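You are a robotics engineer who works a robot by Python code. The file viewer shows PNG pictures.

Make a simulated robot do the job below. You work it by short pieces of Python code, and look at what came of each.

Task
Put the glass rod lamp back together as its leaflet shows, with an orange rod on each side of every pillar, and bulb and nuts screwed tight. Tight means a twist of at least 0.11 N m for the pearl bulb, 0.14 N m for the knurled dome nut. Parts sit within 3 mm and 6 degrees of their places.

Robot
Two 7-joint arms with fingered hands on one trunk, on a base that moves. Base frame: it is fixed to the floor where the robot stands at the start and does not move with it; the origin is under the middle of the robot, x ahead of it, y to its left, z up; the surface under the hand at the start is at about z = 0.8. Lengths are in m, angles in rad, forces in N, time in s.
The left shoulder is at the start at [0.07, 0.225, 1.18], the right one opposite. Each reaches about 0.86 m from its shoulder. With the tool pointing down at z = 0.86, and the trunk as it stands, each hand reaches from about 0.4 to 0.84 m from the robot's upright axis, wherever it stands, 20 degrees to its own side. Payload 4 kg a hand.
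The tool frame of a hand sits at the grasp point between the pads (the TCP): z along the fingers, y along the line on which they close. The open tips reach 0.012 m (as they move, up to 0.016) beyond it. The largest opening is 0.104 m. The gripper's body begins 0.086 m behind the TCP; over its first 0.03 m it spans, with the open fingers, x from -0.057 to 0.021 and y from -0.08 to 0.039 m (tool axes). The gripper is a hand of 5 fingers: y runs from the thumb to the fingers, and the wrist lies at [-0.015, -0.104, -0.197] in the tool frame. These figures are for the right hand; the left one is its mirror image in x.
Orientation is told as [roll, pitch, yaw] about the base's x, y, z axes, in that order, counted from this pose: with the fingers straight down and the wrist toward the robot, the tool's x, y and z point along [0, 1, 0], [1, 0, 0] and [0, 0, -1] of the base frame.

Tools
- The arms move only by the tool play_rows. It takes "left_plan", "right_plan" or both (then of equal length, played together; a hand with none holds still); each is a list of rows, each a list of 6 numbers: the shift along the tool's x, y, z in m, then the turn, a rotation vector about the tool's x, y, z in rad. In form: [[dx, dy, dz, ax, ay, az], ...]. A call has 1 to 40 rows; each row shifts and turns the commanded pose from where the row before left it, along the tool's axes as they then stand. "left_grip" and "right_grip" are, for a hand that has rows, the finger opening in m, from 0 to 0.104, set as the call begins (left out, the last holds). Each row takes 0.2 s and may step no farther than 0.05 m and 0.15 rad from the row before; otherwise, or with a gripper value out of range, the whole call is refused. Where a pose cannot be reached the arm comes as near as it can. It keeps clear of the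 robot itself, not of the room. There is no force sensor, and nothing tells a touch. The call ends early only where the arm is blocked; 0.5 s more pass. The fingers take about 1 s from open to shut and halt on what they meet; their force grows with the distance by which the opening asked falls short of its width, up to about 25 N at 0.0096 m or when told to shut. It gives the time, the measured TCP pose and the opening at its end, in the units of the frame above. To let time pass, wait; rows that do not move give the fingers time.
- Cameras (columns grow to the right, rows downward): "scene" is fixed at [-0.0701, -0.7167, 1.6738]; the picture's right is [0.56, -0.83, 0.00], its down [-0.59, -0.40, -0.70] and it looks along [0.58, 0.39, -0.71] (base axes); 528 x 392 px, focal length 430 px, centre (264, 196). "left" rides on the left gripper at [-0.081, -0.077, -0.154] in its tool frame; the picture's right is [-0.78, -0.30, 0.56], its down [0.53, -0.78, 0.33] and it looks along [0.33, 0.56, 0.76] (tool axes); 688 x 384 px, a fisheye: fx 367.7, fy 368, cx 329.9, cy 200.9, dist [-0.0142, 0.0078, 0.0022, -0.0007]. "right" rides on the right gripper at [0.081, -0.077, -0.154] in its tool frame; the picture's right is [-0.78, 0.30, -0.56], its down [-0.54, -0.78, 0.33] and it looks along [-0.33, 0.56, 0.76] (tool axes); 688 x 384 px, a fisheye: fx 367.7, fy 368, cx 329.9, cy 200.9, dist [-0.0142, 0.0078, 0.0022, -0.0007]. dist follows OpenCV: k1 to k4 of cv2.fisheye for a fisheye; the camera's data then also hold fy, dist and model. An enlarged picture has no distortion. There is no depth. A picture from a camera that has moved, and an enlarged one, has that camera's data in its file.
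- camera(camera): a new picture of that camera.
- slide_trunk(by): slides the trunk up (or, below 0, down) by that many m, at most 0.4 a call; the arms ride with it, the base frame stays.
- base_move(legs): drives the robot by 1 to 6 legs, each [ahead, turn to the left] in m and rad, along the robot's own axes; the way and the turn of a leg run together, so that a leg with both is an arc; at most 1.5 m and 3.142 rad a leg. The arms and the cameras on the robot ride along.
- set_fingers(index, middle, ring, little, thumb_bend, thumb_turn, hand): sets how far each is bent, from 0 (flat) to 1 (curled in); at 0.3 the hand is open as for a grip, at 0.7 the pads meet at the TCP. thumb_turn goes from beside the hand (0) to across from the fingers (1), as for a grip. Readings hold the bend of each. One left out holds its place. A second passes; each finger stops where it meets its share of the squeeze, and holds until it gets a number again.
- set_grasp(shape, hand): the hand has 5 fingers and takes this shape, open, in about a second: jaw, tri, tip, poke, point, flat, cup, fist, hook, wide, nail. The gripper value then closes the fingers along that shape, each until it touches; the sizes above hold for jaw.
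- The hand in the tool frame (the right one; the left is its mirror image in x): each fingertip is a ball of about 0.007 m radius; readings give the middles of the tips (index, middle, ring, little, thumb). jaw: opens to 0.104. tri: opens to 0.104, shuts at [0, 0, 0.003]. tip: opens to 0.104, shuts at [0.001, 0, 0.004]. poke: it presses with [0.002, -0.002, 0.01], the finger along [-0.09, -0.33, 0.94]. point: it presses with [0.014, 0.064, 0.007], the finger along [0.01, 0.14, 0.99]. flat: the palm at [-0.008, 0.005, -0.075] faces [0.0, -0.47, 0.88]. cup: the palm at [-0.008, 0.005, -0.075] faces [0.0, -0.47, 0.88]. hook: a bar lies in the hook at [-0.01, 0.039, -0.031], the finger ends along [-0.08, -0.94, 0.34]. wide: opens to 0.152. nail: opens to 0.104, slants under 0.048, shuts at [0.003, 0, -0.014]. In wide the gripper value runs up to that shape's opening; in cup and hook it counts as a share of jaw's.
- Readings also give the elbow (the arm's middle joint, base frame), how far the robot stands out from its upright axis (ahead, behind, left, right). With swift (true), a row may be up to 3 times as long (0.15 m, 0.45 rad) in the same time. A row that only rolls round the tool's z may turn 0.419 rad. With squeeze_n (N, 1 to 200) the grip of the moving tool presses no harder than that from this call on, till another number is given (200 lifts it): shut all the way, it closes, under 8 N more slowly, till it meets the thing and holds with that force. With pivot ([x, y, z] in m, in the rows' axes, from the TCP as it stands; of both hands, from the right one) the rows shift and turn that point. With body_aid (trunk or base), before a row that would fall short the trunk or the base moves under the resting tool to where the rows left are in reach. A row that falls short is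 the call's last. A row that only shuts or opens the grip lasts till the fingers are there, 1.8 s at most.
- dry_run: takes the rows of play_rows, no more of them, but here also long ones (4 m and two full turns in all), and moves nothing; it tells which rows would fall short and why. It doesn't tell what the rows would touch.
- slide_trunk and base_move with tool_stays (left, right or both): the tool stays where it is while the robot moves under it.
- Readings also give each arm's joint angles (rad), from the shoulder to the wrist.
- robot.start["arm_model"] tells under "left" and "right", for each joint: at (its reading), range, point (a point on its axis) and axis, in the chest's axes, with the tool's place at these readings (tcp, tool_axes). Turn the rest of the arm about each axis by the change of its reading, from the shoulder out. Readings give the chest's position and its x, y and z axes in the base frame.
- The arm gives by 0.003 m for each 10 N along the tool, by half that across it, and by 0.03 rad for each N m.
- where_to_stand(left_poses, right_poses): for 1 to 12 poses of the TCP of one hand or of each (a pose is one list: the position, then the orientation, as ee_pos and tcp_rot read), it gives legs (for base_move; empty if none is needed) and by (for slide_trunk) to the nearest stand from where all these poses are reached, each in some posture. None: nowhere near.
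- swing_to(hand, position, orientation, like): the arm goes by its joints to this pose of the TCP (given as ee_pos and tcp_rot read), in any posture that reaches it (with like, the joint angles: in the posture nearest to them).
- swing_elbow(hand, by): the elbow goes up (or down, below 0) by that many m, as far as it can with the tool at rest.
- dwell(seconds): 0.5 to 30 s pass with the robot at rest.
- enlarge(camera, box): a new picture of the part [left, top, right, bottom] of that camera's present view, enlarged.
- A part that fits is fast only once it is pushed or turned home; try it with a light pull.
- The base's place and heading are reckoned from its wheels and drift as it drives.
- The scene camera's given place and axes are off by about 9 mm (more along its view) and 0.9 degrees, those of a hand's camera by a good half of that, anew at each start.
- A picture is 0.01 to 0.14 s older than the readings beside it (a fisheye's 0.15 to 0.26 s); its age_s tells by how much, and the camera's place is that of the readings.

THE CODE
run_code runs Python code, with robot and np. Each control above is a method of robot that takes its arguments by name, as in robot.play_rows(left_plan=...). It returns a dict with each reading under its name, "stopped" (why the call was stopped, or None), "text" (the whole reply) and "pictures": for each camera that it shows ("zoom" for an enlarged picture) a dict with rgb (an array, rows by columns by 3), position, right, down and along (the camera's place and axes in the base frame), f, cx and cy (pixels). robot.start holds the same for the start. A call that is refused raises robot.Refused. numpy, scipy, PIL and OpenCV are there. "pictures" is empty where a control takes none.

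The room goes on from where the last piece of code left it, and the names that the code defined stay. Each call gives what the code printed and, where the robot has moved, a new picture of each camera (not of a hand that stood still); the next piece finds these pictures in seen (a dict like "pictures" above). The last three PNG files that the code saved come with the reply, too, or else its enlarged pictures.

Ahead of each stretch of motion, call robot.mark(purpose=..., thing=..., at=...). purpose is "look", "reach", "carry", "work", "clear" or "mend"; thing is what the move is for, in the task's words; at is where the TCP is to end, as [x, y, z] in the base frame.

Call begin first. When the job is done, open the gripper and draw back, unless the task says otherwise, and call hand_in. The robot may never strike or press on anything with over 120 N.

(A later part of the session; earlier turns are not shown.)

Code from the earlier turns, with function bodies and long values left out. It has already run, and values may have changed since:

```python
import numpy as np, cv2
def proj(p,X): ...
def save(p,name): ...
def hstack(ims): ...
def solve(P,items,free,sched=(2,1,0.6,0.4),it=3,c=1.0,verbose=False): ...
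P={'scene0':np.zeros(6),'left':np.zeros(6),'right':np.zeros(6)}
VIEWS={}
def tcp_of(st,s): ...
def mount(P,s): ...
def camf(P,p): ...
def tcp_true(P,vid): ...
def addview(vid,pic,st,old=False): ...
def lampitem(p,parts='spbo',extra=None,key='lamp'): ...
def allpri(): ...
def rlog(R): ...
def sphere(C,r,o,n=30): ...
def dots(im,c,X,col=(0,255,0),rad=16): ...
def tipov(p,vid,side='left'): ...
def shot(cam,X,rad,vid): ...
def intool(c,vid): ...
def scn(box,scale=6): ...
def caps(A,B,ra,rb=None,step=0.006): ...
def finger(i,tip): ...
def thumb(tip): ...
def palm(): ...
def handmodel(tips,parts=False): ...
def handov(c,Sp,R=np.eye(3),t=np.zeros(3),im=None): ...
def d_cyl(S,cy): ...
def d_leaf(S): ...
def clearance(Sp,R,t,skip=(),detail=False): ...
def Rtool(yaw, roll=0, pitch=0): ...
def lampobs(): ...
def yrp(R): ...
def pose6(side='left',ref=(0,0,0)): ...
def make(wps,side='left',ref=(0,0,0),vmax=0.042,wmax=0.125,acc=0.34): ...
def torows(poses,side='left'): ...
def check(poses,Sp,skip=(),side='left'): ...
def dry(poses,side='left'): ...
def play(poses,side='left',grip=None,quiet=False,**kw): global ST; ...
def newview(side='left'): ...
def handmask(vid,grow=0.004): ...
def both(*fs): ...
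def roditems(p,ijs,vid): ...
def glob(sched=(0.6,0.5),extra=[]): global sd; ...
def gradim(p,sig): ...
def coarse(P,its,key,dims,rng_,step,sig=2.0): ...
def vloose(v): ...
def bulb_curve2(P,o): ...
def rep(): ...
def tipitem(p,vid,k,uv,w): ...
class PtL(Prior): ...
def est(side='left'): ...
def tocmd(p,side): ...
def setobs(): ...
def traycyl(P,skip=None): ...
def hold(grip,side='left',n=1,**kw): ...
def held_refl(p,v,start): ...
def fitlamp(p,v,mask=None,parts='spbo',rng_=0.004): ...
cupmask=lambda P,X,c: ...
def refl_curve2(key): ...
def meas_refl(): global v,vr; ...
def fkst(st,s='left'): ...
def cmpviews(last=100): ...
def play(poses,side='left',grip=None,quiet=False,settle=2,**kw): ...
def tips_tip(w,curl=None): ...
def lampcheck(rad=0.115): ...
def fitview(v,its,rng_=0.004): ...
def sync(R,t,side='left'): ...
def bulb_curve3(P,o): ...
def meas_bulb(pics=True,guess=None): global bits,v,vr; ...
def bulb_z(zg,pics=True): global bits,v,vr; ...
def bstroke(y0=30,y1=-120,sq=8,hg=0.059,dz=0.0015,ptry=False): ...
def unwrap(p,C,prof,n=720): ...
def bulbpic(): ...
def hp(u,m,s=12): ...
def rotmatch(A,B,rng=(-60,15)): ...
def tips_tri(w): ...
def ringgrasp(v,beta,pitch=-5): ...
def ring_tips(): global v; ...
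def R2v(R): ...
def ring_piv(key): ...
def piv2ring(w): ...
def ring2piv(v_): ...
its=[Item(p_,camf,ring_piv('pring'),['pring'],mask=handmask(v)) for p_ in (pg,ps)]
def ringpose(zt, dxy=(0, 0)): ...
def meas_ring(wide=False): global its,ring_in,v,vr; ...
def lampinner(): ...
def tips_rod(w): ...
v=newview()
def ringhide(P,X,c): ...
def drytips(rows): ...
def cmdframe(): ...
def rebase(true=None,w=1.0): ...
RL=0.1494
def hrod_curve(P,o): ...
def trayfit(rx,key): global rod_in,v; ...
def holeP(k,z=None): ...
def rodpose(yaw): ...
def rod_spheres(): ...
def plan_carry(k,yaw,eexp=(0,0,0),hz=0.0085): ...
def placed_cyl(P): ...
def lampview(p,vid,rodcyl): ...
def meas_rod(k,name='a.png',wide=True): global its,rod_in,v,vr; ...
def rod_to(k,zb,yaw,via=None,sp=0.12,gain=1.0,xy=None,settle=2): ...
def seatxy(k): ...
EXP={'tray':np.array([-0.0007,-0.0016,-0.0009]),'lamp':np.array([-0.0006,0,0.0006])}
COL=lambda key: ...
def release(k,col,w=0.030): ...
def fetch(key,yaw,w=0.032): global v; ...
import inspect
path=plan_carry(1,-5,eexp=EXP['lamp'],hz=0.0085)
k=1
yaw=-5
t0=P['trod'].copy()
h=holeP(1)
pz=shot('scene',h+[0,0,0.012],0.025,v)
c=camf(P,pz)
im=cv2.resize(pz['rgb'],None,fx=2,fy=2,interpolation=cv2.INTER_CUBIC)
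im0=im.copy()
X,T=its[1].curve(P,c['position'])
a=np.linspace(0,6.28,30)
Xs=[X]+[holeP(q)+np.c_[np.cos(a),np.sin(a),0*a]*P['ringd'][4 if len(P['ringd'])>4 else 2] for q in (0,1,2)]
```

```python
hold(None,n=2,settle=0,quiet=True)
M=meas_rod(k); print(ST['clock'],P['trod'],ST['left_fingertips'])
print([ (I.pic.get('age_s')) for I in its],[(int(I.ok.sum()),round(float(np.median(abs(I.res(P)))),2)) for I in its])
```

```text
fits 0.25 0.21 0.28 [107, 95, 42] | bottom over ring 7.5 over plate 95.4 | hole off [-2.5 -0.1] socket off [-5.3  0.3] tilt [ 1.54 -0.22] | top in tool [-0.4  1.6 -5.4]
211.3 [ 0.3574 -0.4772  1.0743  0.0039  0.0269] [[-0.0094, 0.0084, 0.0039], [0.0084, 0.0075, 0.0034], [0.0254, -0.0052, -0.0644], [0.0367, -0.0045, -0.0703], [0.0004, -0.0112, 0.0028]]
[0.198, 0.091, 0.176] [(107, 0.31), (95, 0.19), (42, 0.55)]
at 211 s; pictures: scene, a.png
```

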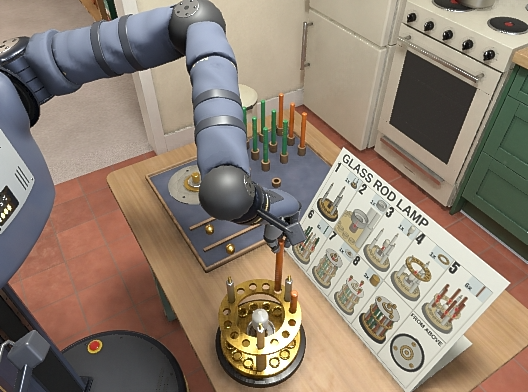

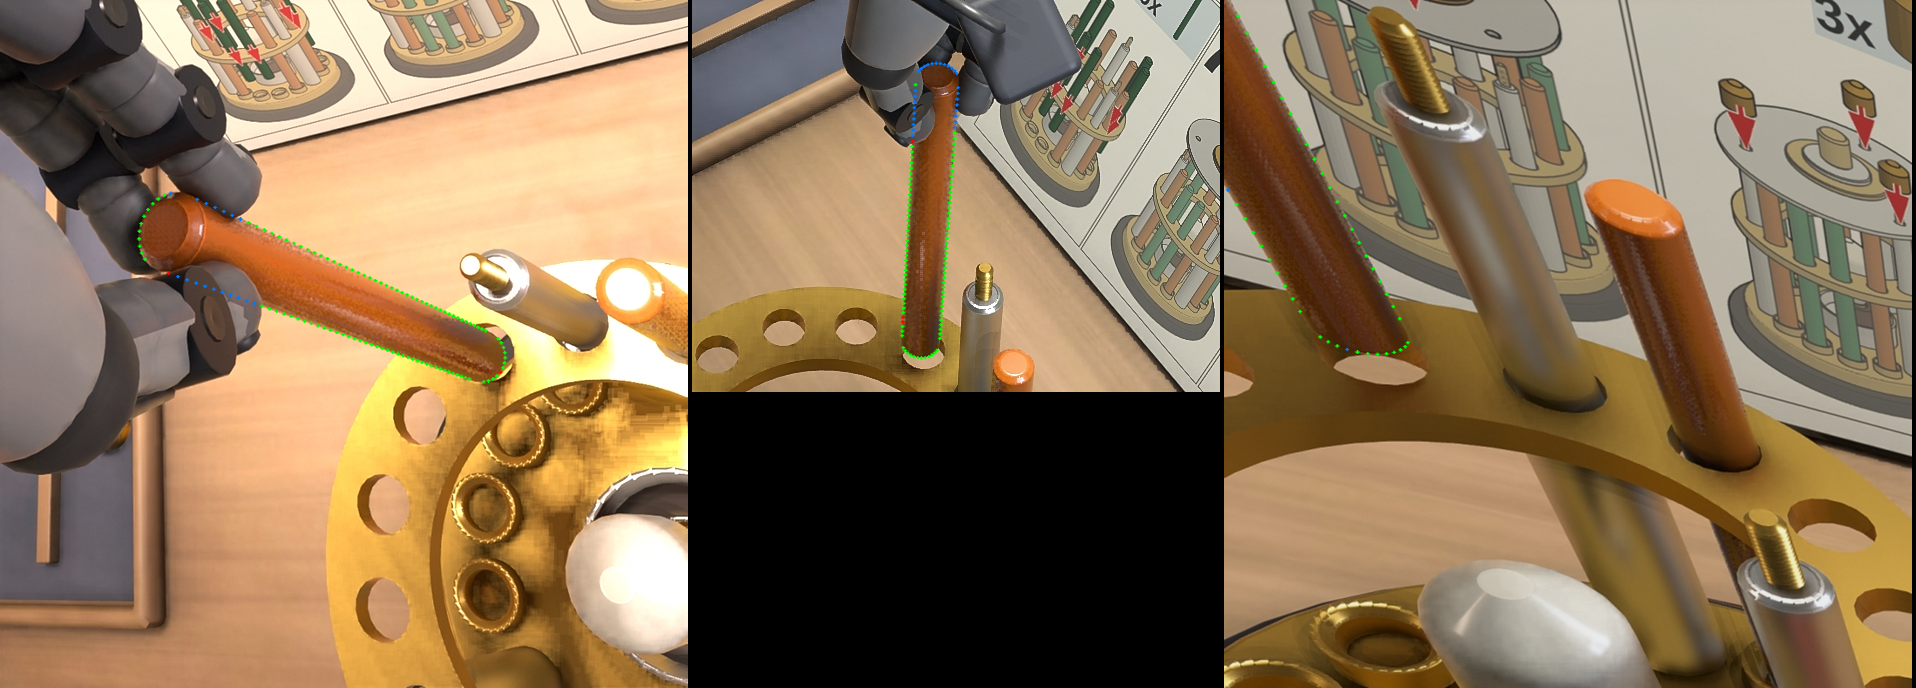

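```python
rebase(tcp_true(P,v))
rod_to(k,holeP(k)[2]-0.012,yaw,via=holeP(k)[2]+0.003,sp=0.1)
M=meas_rod(k,wide=False); rebase(tcp_true(P,v))
print([(int(I.ok.sum()),round(float(np.median(abs(I.res(P)))),2)) for I in its])
```

```text
true-cmd mm [ 0.6 -0.1 -0.1] mrad [-2.9  2.8 -0.6]
fits 0.24 0.19 0.31 [89, 65, 34] | bottom over ring -11.3 over plate 76.6 | hole off [-0.7  1.4] socket off [-1.2  1.3] tilt [0.05 0.04] | top in tool [-0.5  1.4 -5.6]
  true-cmd mm [-0.   1.6  0. ] mrad [-0.1  2.8  0.6]
[(89, 0.33), (65, 0.2), (34, 0.76)]
at 213 s; pictures: scene, left, a.png
```

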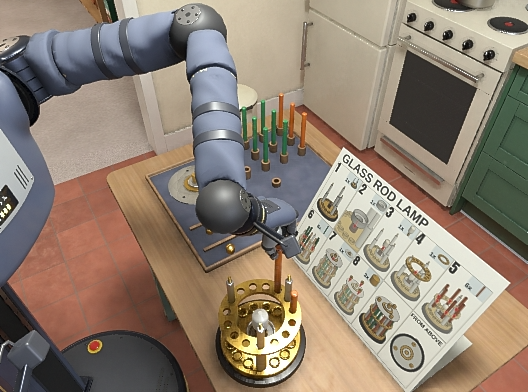

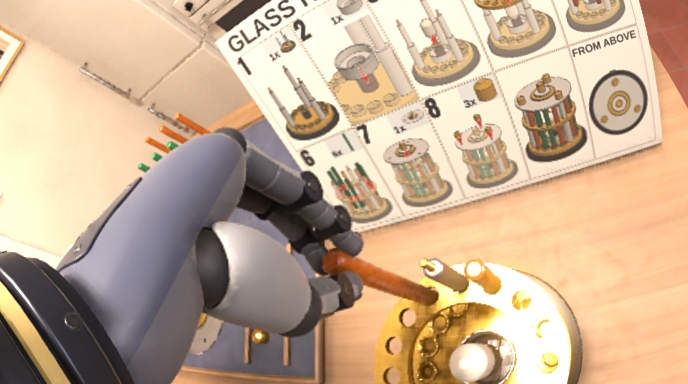

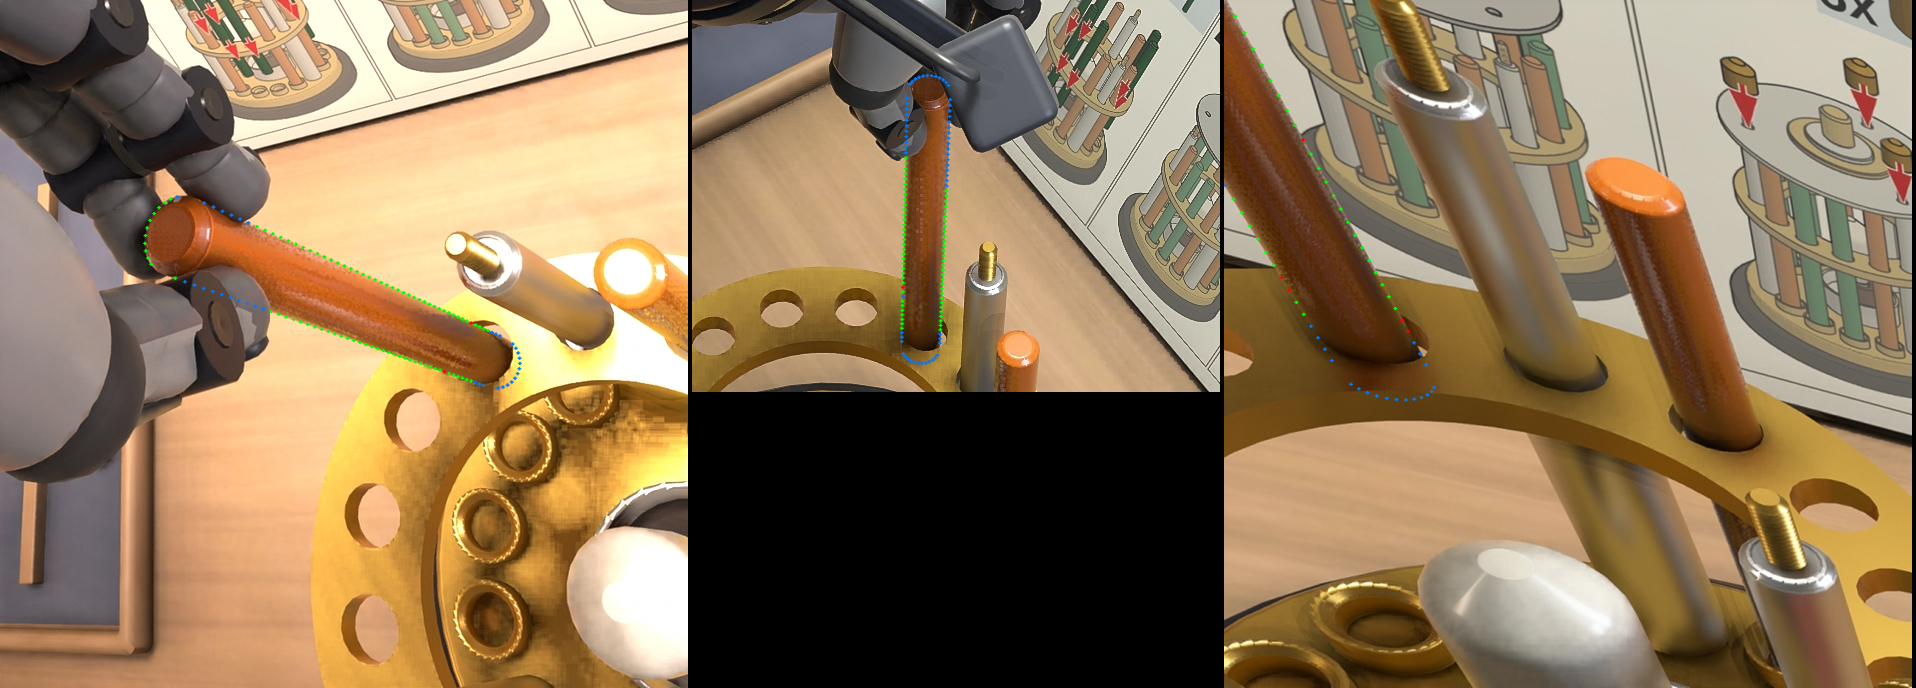

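```python
rod_to(k,P['lz'][5]+0.0005,yaw,via=0.845,sp=0.3,xy=seatxy(k))
M=meas_rod(k,wide=False); rebase(tcp_true(P,v)); save(M['im2'],'b.png')
print([(int(I.ok.sum()),round(float(np.median(abs(I.res(P)))),2)) for I in its]); _=lampcheck()
```

```text
fits 0.25 0.22 0.59 [45, 1, 38] | bottom over ring -87.4 over plate 0.5 | hole off [-0.7 -0.3] socket off [-1.   0.3] tilt [-0.14 -0.4 ] | top in tool [-0.3  1.6 -5.5]
  true-cmd mm [-1.3  0.2  0. ] mrad [-2.   2.8  3.9]
[(45, 0.7), (1, 0.85), (38, 0.43)]
lamp shift mm/mrad [0.03 0.16 0.34] med 0.32
at 215 s; pictures: scene, left, a.png, b.png
```

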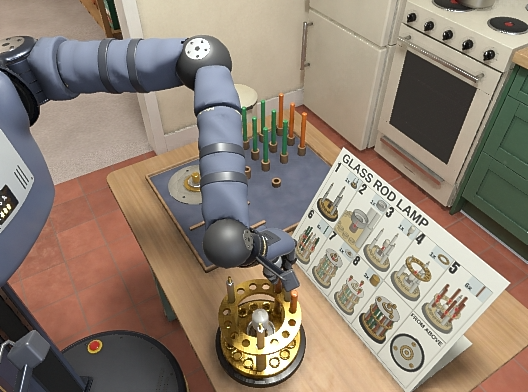

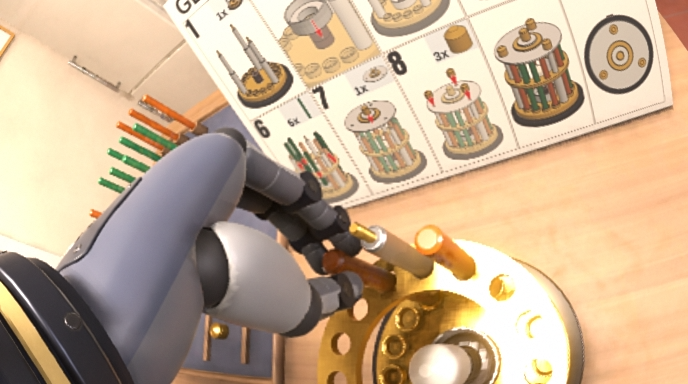

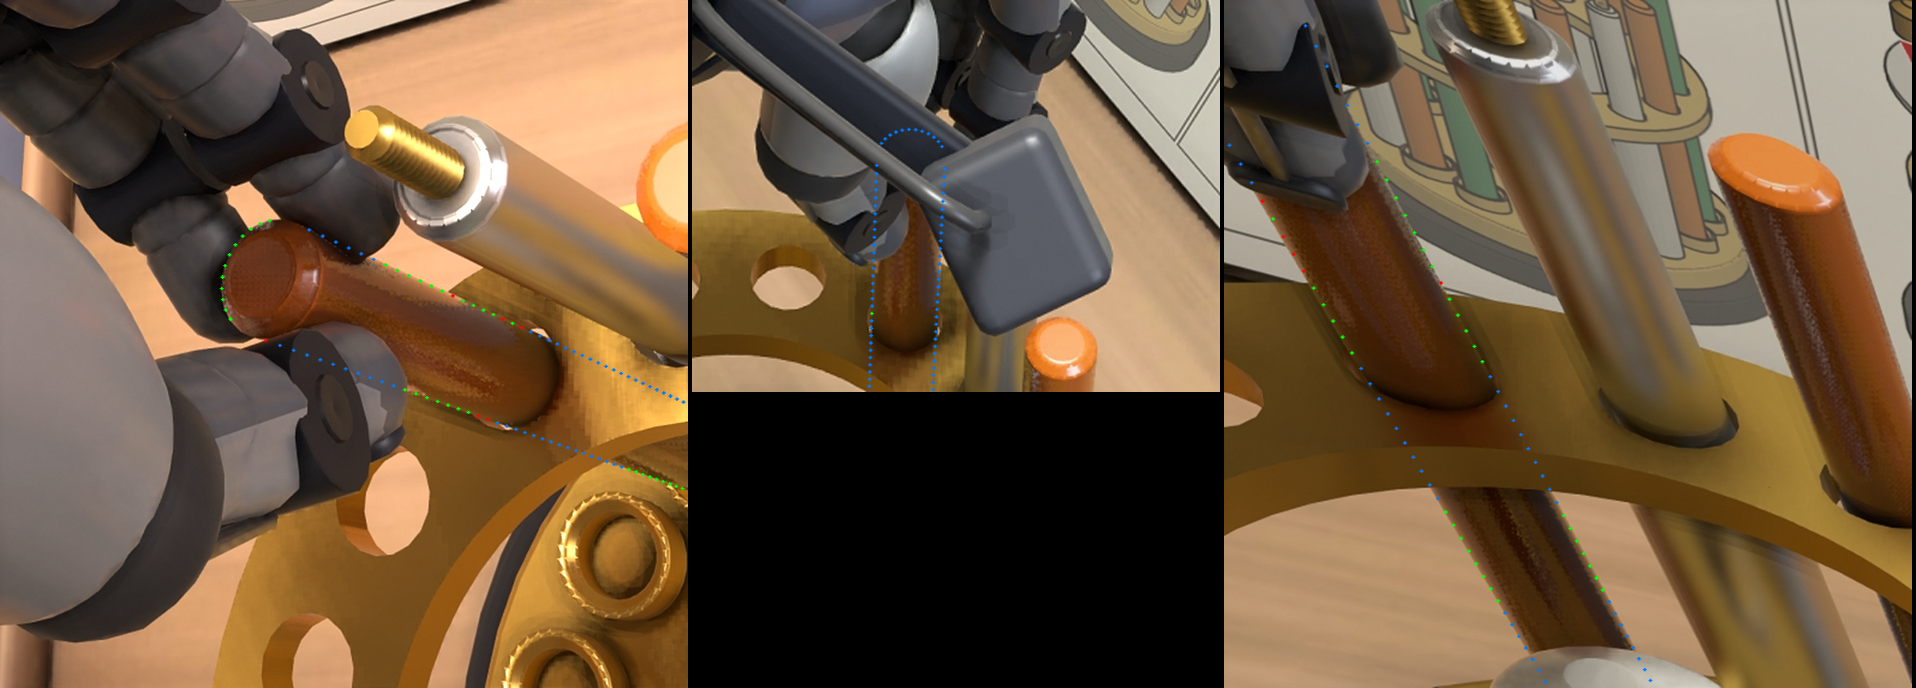

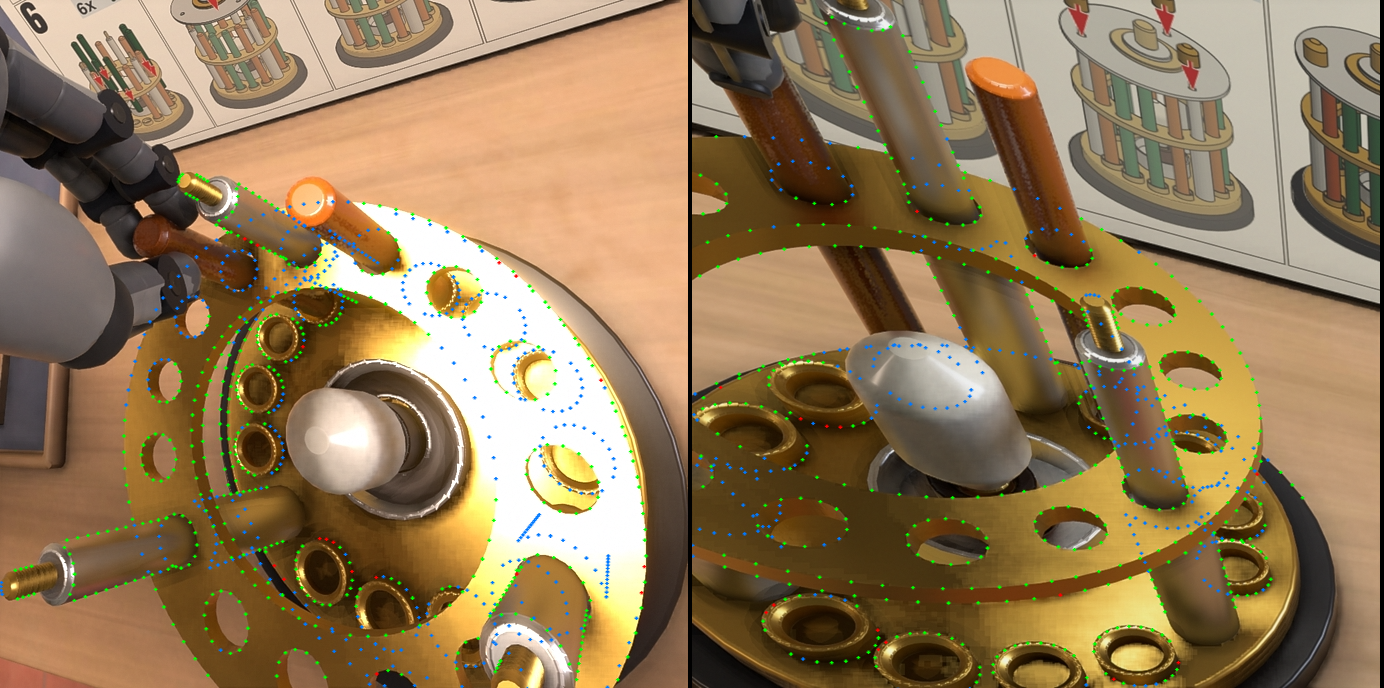

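```python
print(rod_in); RODEXP=(rod_in[0].copy(),rod_in[1].copy())
release(1,'orange rod')
im=fetch('rod00',-50); save(im,'a.png'); print(rod_in)
```

```text
(array([ 0.    , -0.0023,  0.1438]), array([-0.0022,  0.0257, -0.9997]))
rows 21 min clearance mm 7.6 L1 row 0
at rod00 fit 0.18 error in tool mm [-0.6 -0.2 -0.2] q [1.602, 1.923, -1.998, 1.822, -1.798, 0.546, -2.979]
  true-cmd mm [-0.3  0.1 -0.7] mrad [ 1.5 -2.6  2.4]
width 0.0044
tray fit 0.16 rod fit 0.26 bottom in tool [-0.0012 -0.0013  0.1421] axis [-0.0024  0.0278 -0.9996] top [-0.0016  0.0029 -0.0072]
  true-cmd mm [ 0.1 -1.2 -1.7] mrad [ 1.3 -3.4  2.8]
(array([-0.0012, -0.0013,  0.1421]), array([-0.0024,  0.0278, -0.9996]))
at 224 s; pictures: scene, left, a.png
```

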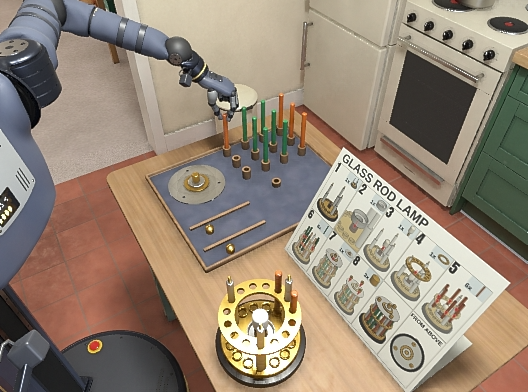

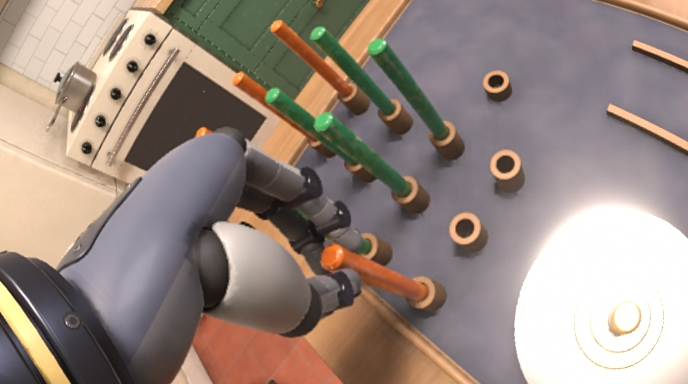

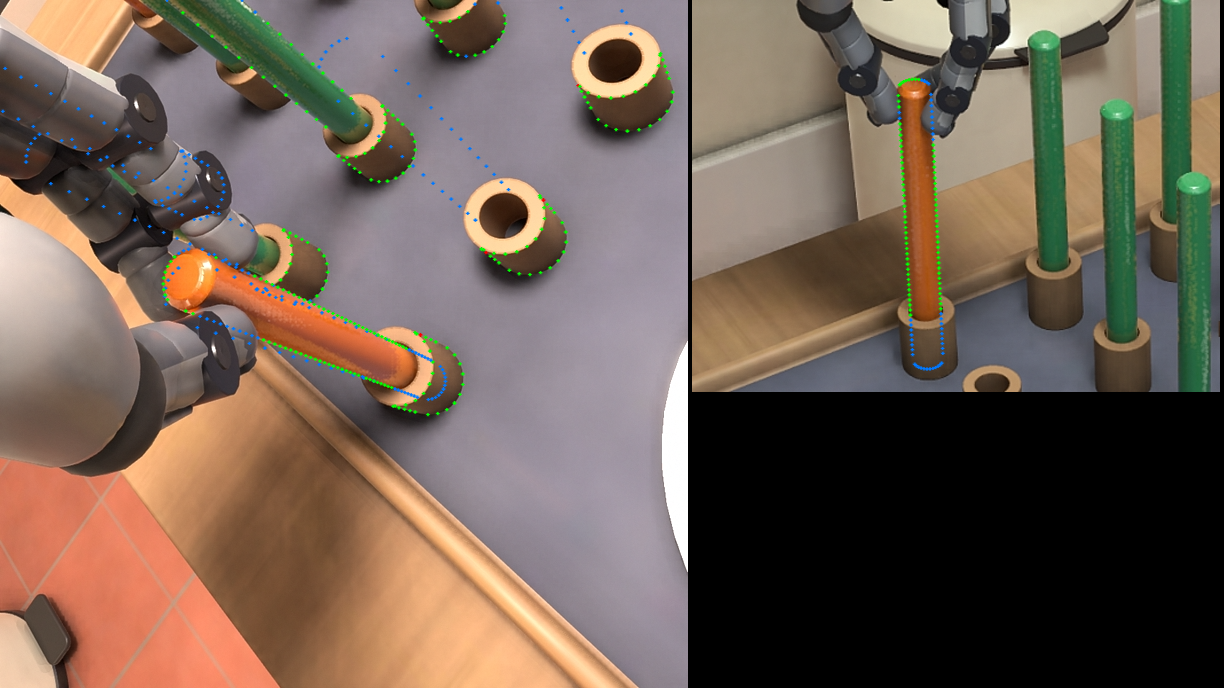

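```python
def agree(): 
    a=[(int(I.ok.sum()),round(float(np.median(abs(I.res(P)))),2) if I.ok.any() else None) for I in its]; print('views',a); return a
def carry(k_,yaw_,col):
    global k,yaw,M,path
    k,yaw=k_,yaw_
    path=plan_carry(k,yaw,eexp=EXP['lamp'],hz=0.0085)
    d=robot.dry_run(left_plan=torows(path))['text']; assert d.startswith('every row'),d
    robot.mark(purpose='carry',thing=col,at=holeP(k,0.973).tolist())
    play(path,settle=5,quiet=True); assert not ST.get('stopped')
    M=meas_rod(k); agree(); rebase(tcp_true(P,v)); print('q',ST['left_joint angles'],'rod_in',rod_in)
path=plan_carry(4,-80,eexp=EXP['lamp'],hz=0.0085); dry(path)
carry(4,-80,'orange rod')
```

```text
carry 21 rows, lift 0.875 cross 0.965 clearance 17.6 pil5
every row is in reach
left fingertips at the last pose, as now bent (base frame): [[0.307, -0.425, 1.062], [0.324, -0.417, 1.064], [0.338, -0.399, 1.128], [0.348, -0.396, 1.133], [0.313, -0.402, 1.064]]
carry 21 rows, lift 0.875 cross 0.965 clearance 17.6 pil5
fits 0.18 0.18 0.35 [108, 107, 0] | bottom over ring 8.1 over plate 96.2 | hole off [-4.1  1.9] socket off [-6.6  3.6] tilt [ 1.56 -0.83] | top in tool [-1.5  2.5 -7.3]
views [(108, 0.4), (107, 0.25), (0, None)]
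  true-cmd mm [-0.8 -0.3  0.5] mrad [-2.2 -1.9  2.3]
q [1.473, 0.599, -1.538, 2.197, -2.295, 1.382, -1.85] rod_in (array([-0.0044, -0.0048,  0.1419]), array([ 0.0199,  0.0494, -0.9986]))
at 230 s; pictures: scene, left, a.png
```

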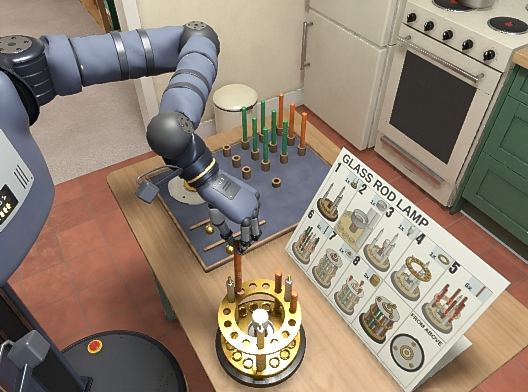

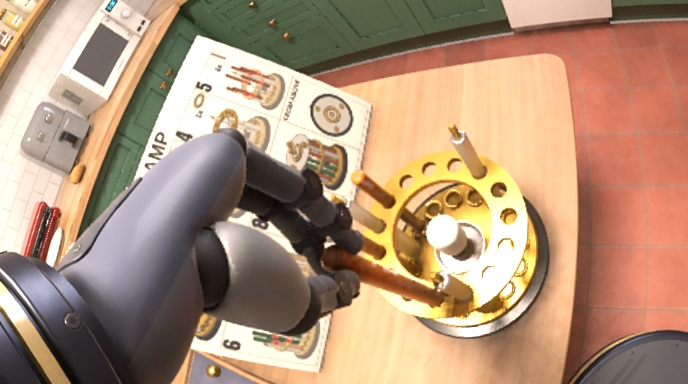

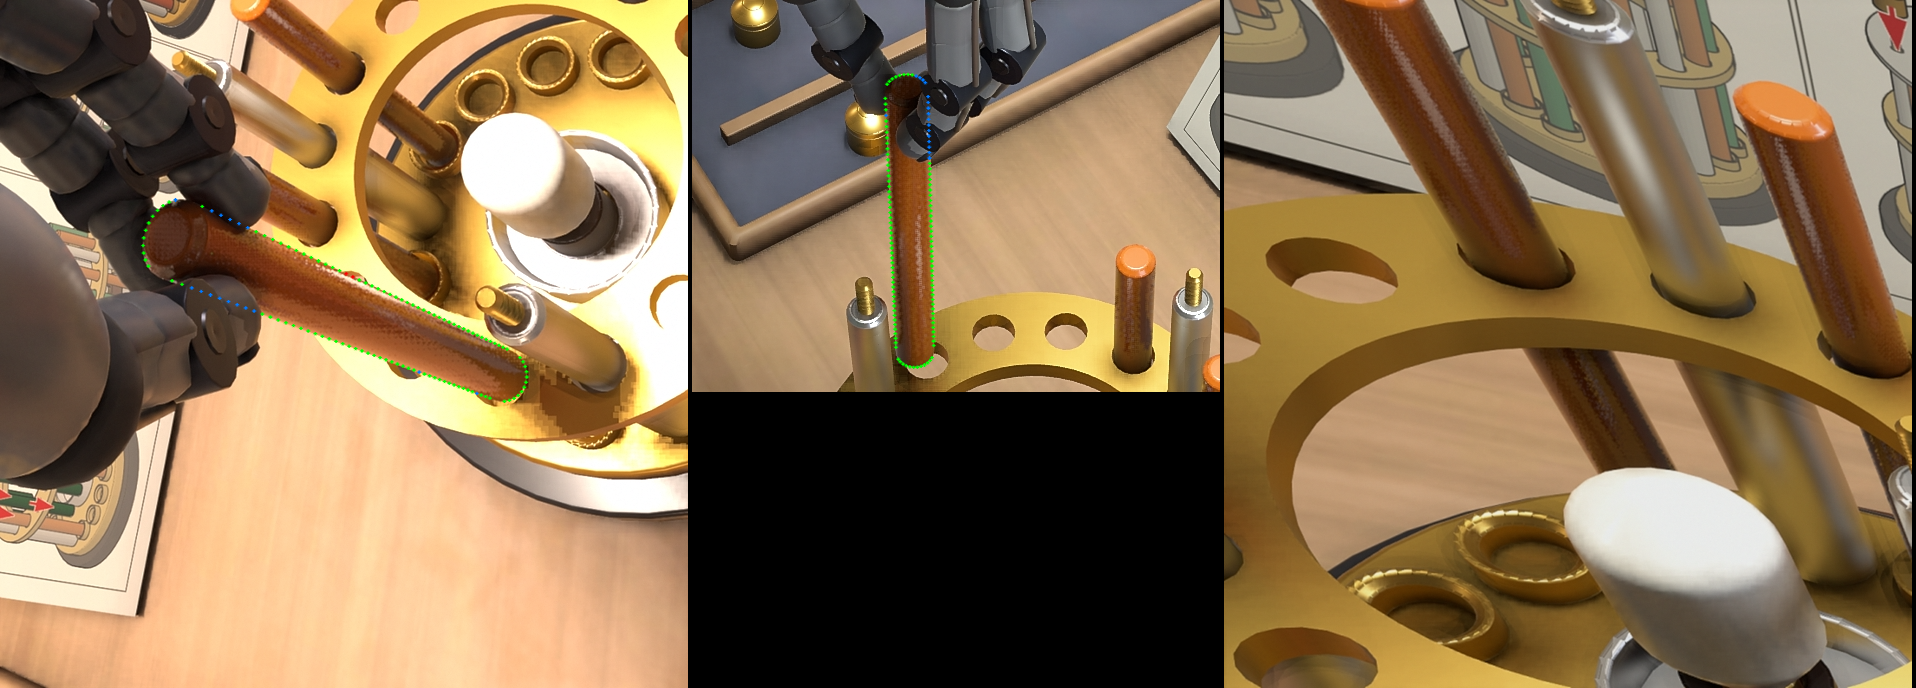

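```python
rod_to(k,holeP(k)[2]+0.003,yaw,settle=3)
M=meas_rod(k,wide=False); agree(); rebase(tcp_true(P,v)); print(rod_in)
```

```text
fits 0.20 0.17 0.33 [110, 106, 0] | bottom over ring 1.9 over plate 90.0 | hole off [-0.1  1.6] socket off [-0.6  2.4] tilt [ 0.29 -0.3 ] | top in tool [-1.4  2.6 -7.2]
views [(110, 0.4), (106, 0.2), (0, None)]
  true-cmd mm [-0.4  0.6 -0.1] mrad [2.4 1.4 2.9]
(array([-0.0047, -0.0049,  0.1419]), array([ 0.0218,  0.0505, -0.9985]))
at 231 s; pictures: scene, left, a.png
```

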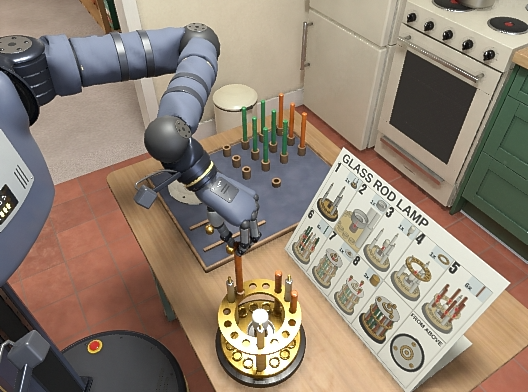

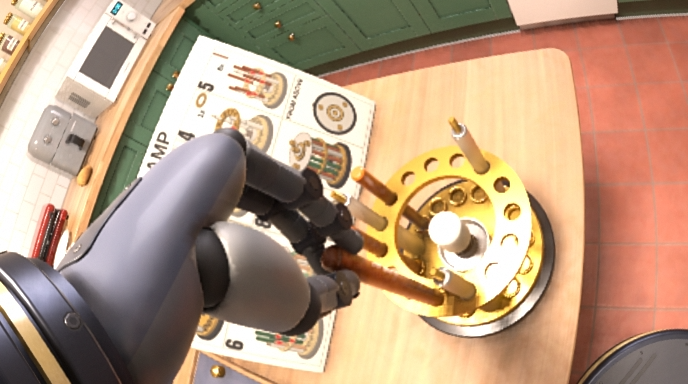

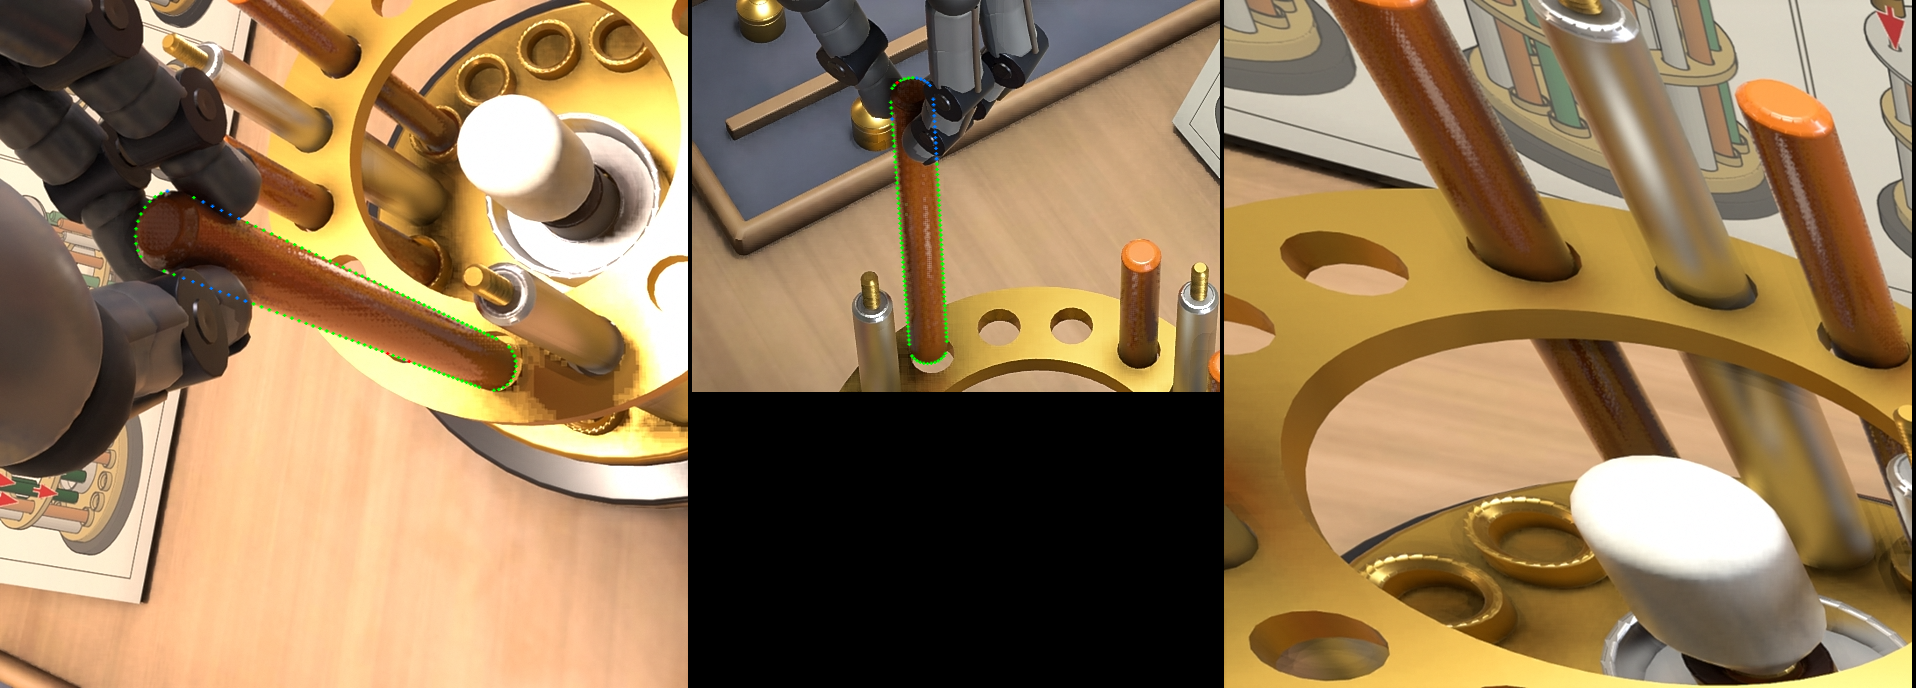

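```python
def enter(gain=1.0):
    global M
    top0=(rod_in[0]+RL*rod_in[1]).copy(); zb=pose6(ref=rod_in[0])[2]; hz=holeP(k)[2]
    rod_to(k,hz-0.012,yaw,via=min(hz+0.003,zb),sp=0.1,gain=gain)
    M=meas_rod(k,wide=False,name='b.png'); agree(); rebase(tcp_true(P,v))
    assert M['B'][2]<hz-0.008 and abs(M['top'][2]-top0[2])<0.002 and np.linalg.norm(M['hole'])<0.0025 and M['fit']<0.7
def seat():
    global M
    top0=(rod_in[0]+RL*rod_in[1]).copy()
    rod_to(k,P['lz'][5]+0.0005,yaw,via=0.845,sp=0.3,xy=seatxy(k))
    M=meas_rod(k,wide=False,name='c.png'); agree(); rebase(tcp_true(P,v)); lampcheck()
    return M['B'][2]<P['lz'][5]+0.003 and abs(M['top'][2]-top0[2])<0.003
enter(0.8); print(seat())
```

```text
fits 0.78 0.18 0.28 [96, 60, 0] | bottom over ring -10.4 over plate 77.7 | hole off [ 1.  -2.2] socket off [ 1.3 -2.4] tilt [-0.24  0.36] | top in tool [-1.9  1.6 -8.6]
views [(96, 0.2), (60, 0.54), (0, None)]
  true-cmd mm [ 1.  -2.3  0.4] mrad [1.5 4.9 4.4]
Traceback (most recent call last):
  File "code103", line 13, in <module>
    enter(0.8); print(seat())
    ~~~~~^^^^^
  File "code103", line 6, in enter
    assert M['B'][2]<hz-0.008 and abs(M['top'][2]-top0[2])<0.002 and np.linalg.norm(M['hole'])<0.0025 and M['fit']<0.7
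           ^^^^^^^^^^^^^^^^^^^^^^^^^^^^^^^^^^^^^^^^^^^^^^^^^^^^^^^^^^^^^^^^^^^^^^^^^^^^^^^^^^^^^^^^^^^^^^^^^^^^^^^^^^^
AssertionError
at 233 s; pictures: scene, left, b.png
```

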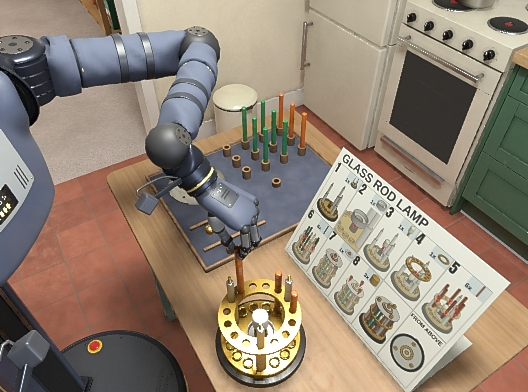

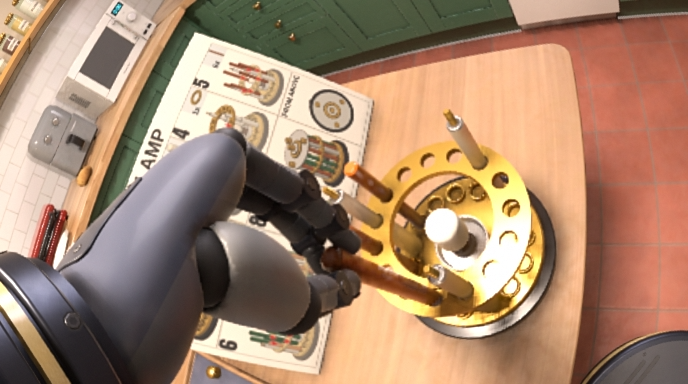

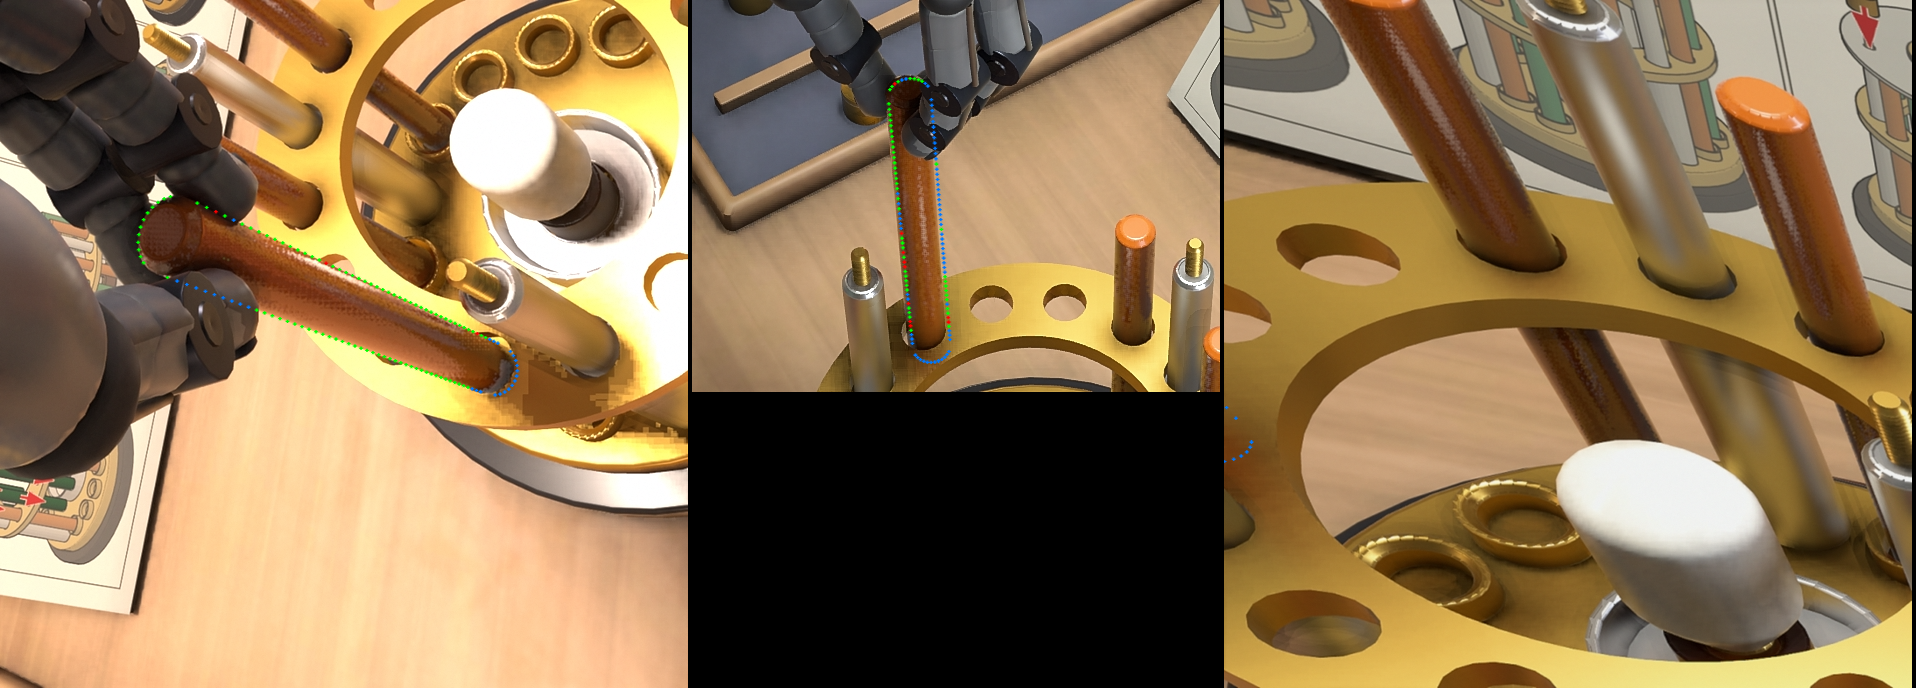

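```python
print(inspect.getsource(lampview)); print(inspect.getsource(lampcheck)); 
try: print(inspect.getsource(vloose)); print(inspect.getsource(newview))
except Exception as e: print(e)
save(M['im2'],'a.png'); _=lampcheck(); print(P[v],P['lring'],P['lamp'])
```

```text
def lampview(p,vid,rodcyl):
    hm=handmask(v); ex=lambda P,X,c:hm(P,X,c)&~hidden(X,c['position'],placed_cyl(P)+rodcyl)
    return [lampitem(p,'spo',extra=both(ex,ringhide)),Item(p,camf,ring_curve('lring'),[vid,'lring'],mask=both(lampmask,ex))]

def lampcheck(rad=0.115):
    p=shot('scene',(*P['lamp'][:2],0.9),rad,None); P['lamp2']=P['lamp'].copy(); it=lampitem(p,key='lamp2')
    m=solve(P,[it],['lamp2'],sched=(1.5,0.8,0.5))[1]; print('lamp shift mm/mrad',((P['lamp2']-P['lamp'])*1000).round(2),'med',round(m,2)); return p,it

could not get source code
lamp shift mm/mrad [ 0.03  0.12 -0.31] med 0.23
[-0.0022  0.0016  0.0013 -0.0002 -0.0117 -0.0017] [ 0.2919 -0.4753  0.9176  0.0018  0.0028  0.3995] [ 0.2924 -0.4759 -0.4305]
at 233 s; pictures: a.png
```

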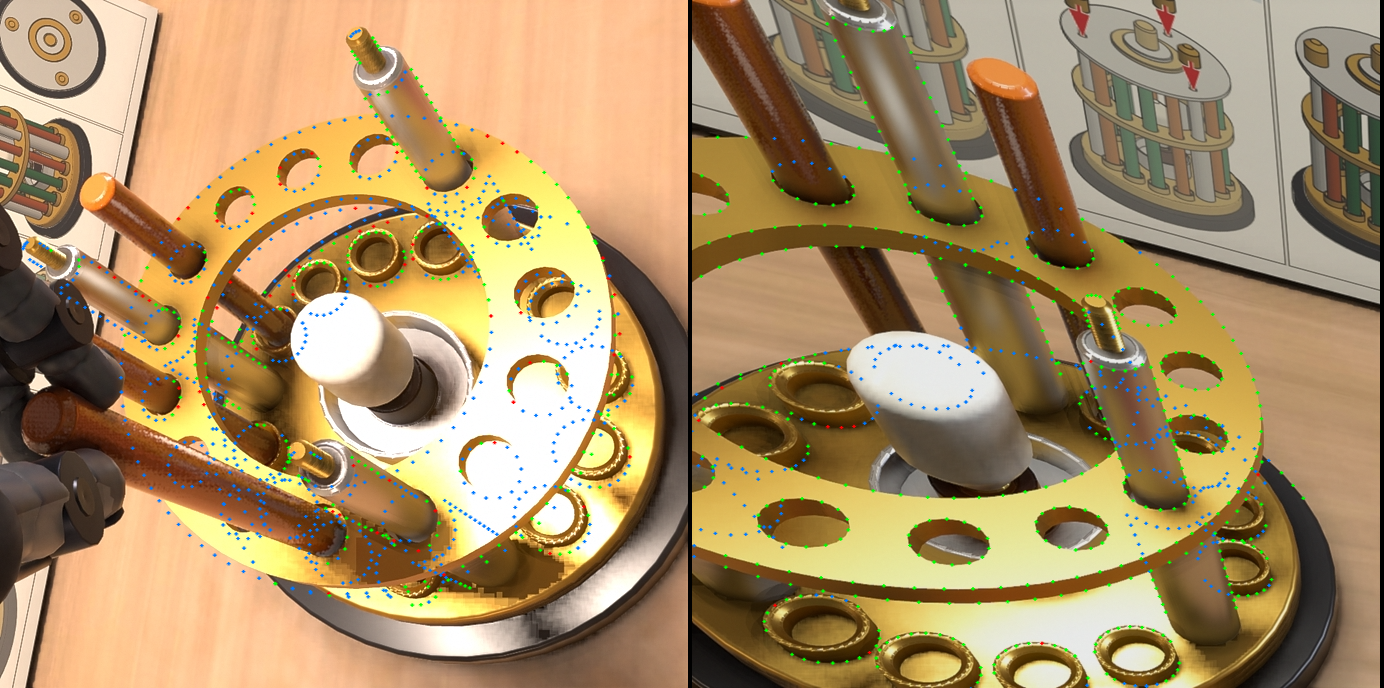

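```python
src=inspect.getsource(meas_rod)
old="    m1=solve(P,il+VIEWS[v]['pri'],[v],sched=(2,1.2,0.6))[1]; m1=solve(P,il+vloose(v),[v],sched=(0.6,0.4))[1]\n"
new="    m1=robustview(il,v)\n"
assert old in src
def robustview(il,v):
    p0=P[v].copy(); best=None
    for mode in range(6):
        P[v]=p0.copy()
        if mode==1: coarse(P,il,v,[0,1],0.005,0.0005)
        if mode>=2: P[v][:2]+=[(0.002,0),(-0.002,0),(0,0.002),(0,-0.002)][mode-2]
        solve(P,il+VIEWS[v]['pri'],[v],sched=(2,1.2,0.6) if mode!=1 else (1.2,0.6)); m=solve(P,il+vloose(v),[v],sched=(0.6,0.4))[1]
        if best is None or m<best[0]: best=(m,P[v].copy())
        if m<0.36: break
    P[v]=best[1]
    for I in il: I.assoc(P,0.4)
    return best[0]
open('/workdir/runs/start0/lib10.py','w').write(src.replace(old,new)); exec(compile(src.replace(old,new),'/workdir/runs/start0/lib10.py','exec'))
M=meas_rod(k,wide=True); agree(); rebase(tcp_true(P,v)); save(M['im2'],'b.png')
```

```text
fits 0.20 0.19 0.26 [94, 90, 0] | bottom over ring -10.6 over plate 77.5 | hole off [1.3 0.1] socket off [1.4 0.3] tilt [-0.08  0.09] | top in tool [-1.   2.6 -6.9]
views [(94, 0.25), (90, 0.29), (0, None)]
  true-cmd mm [0.6 0.2 1.9] mrad [0.6 2.1 2.7]
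at 233 s; pictures: scene, a.png, b.png
```

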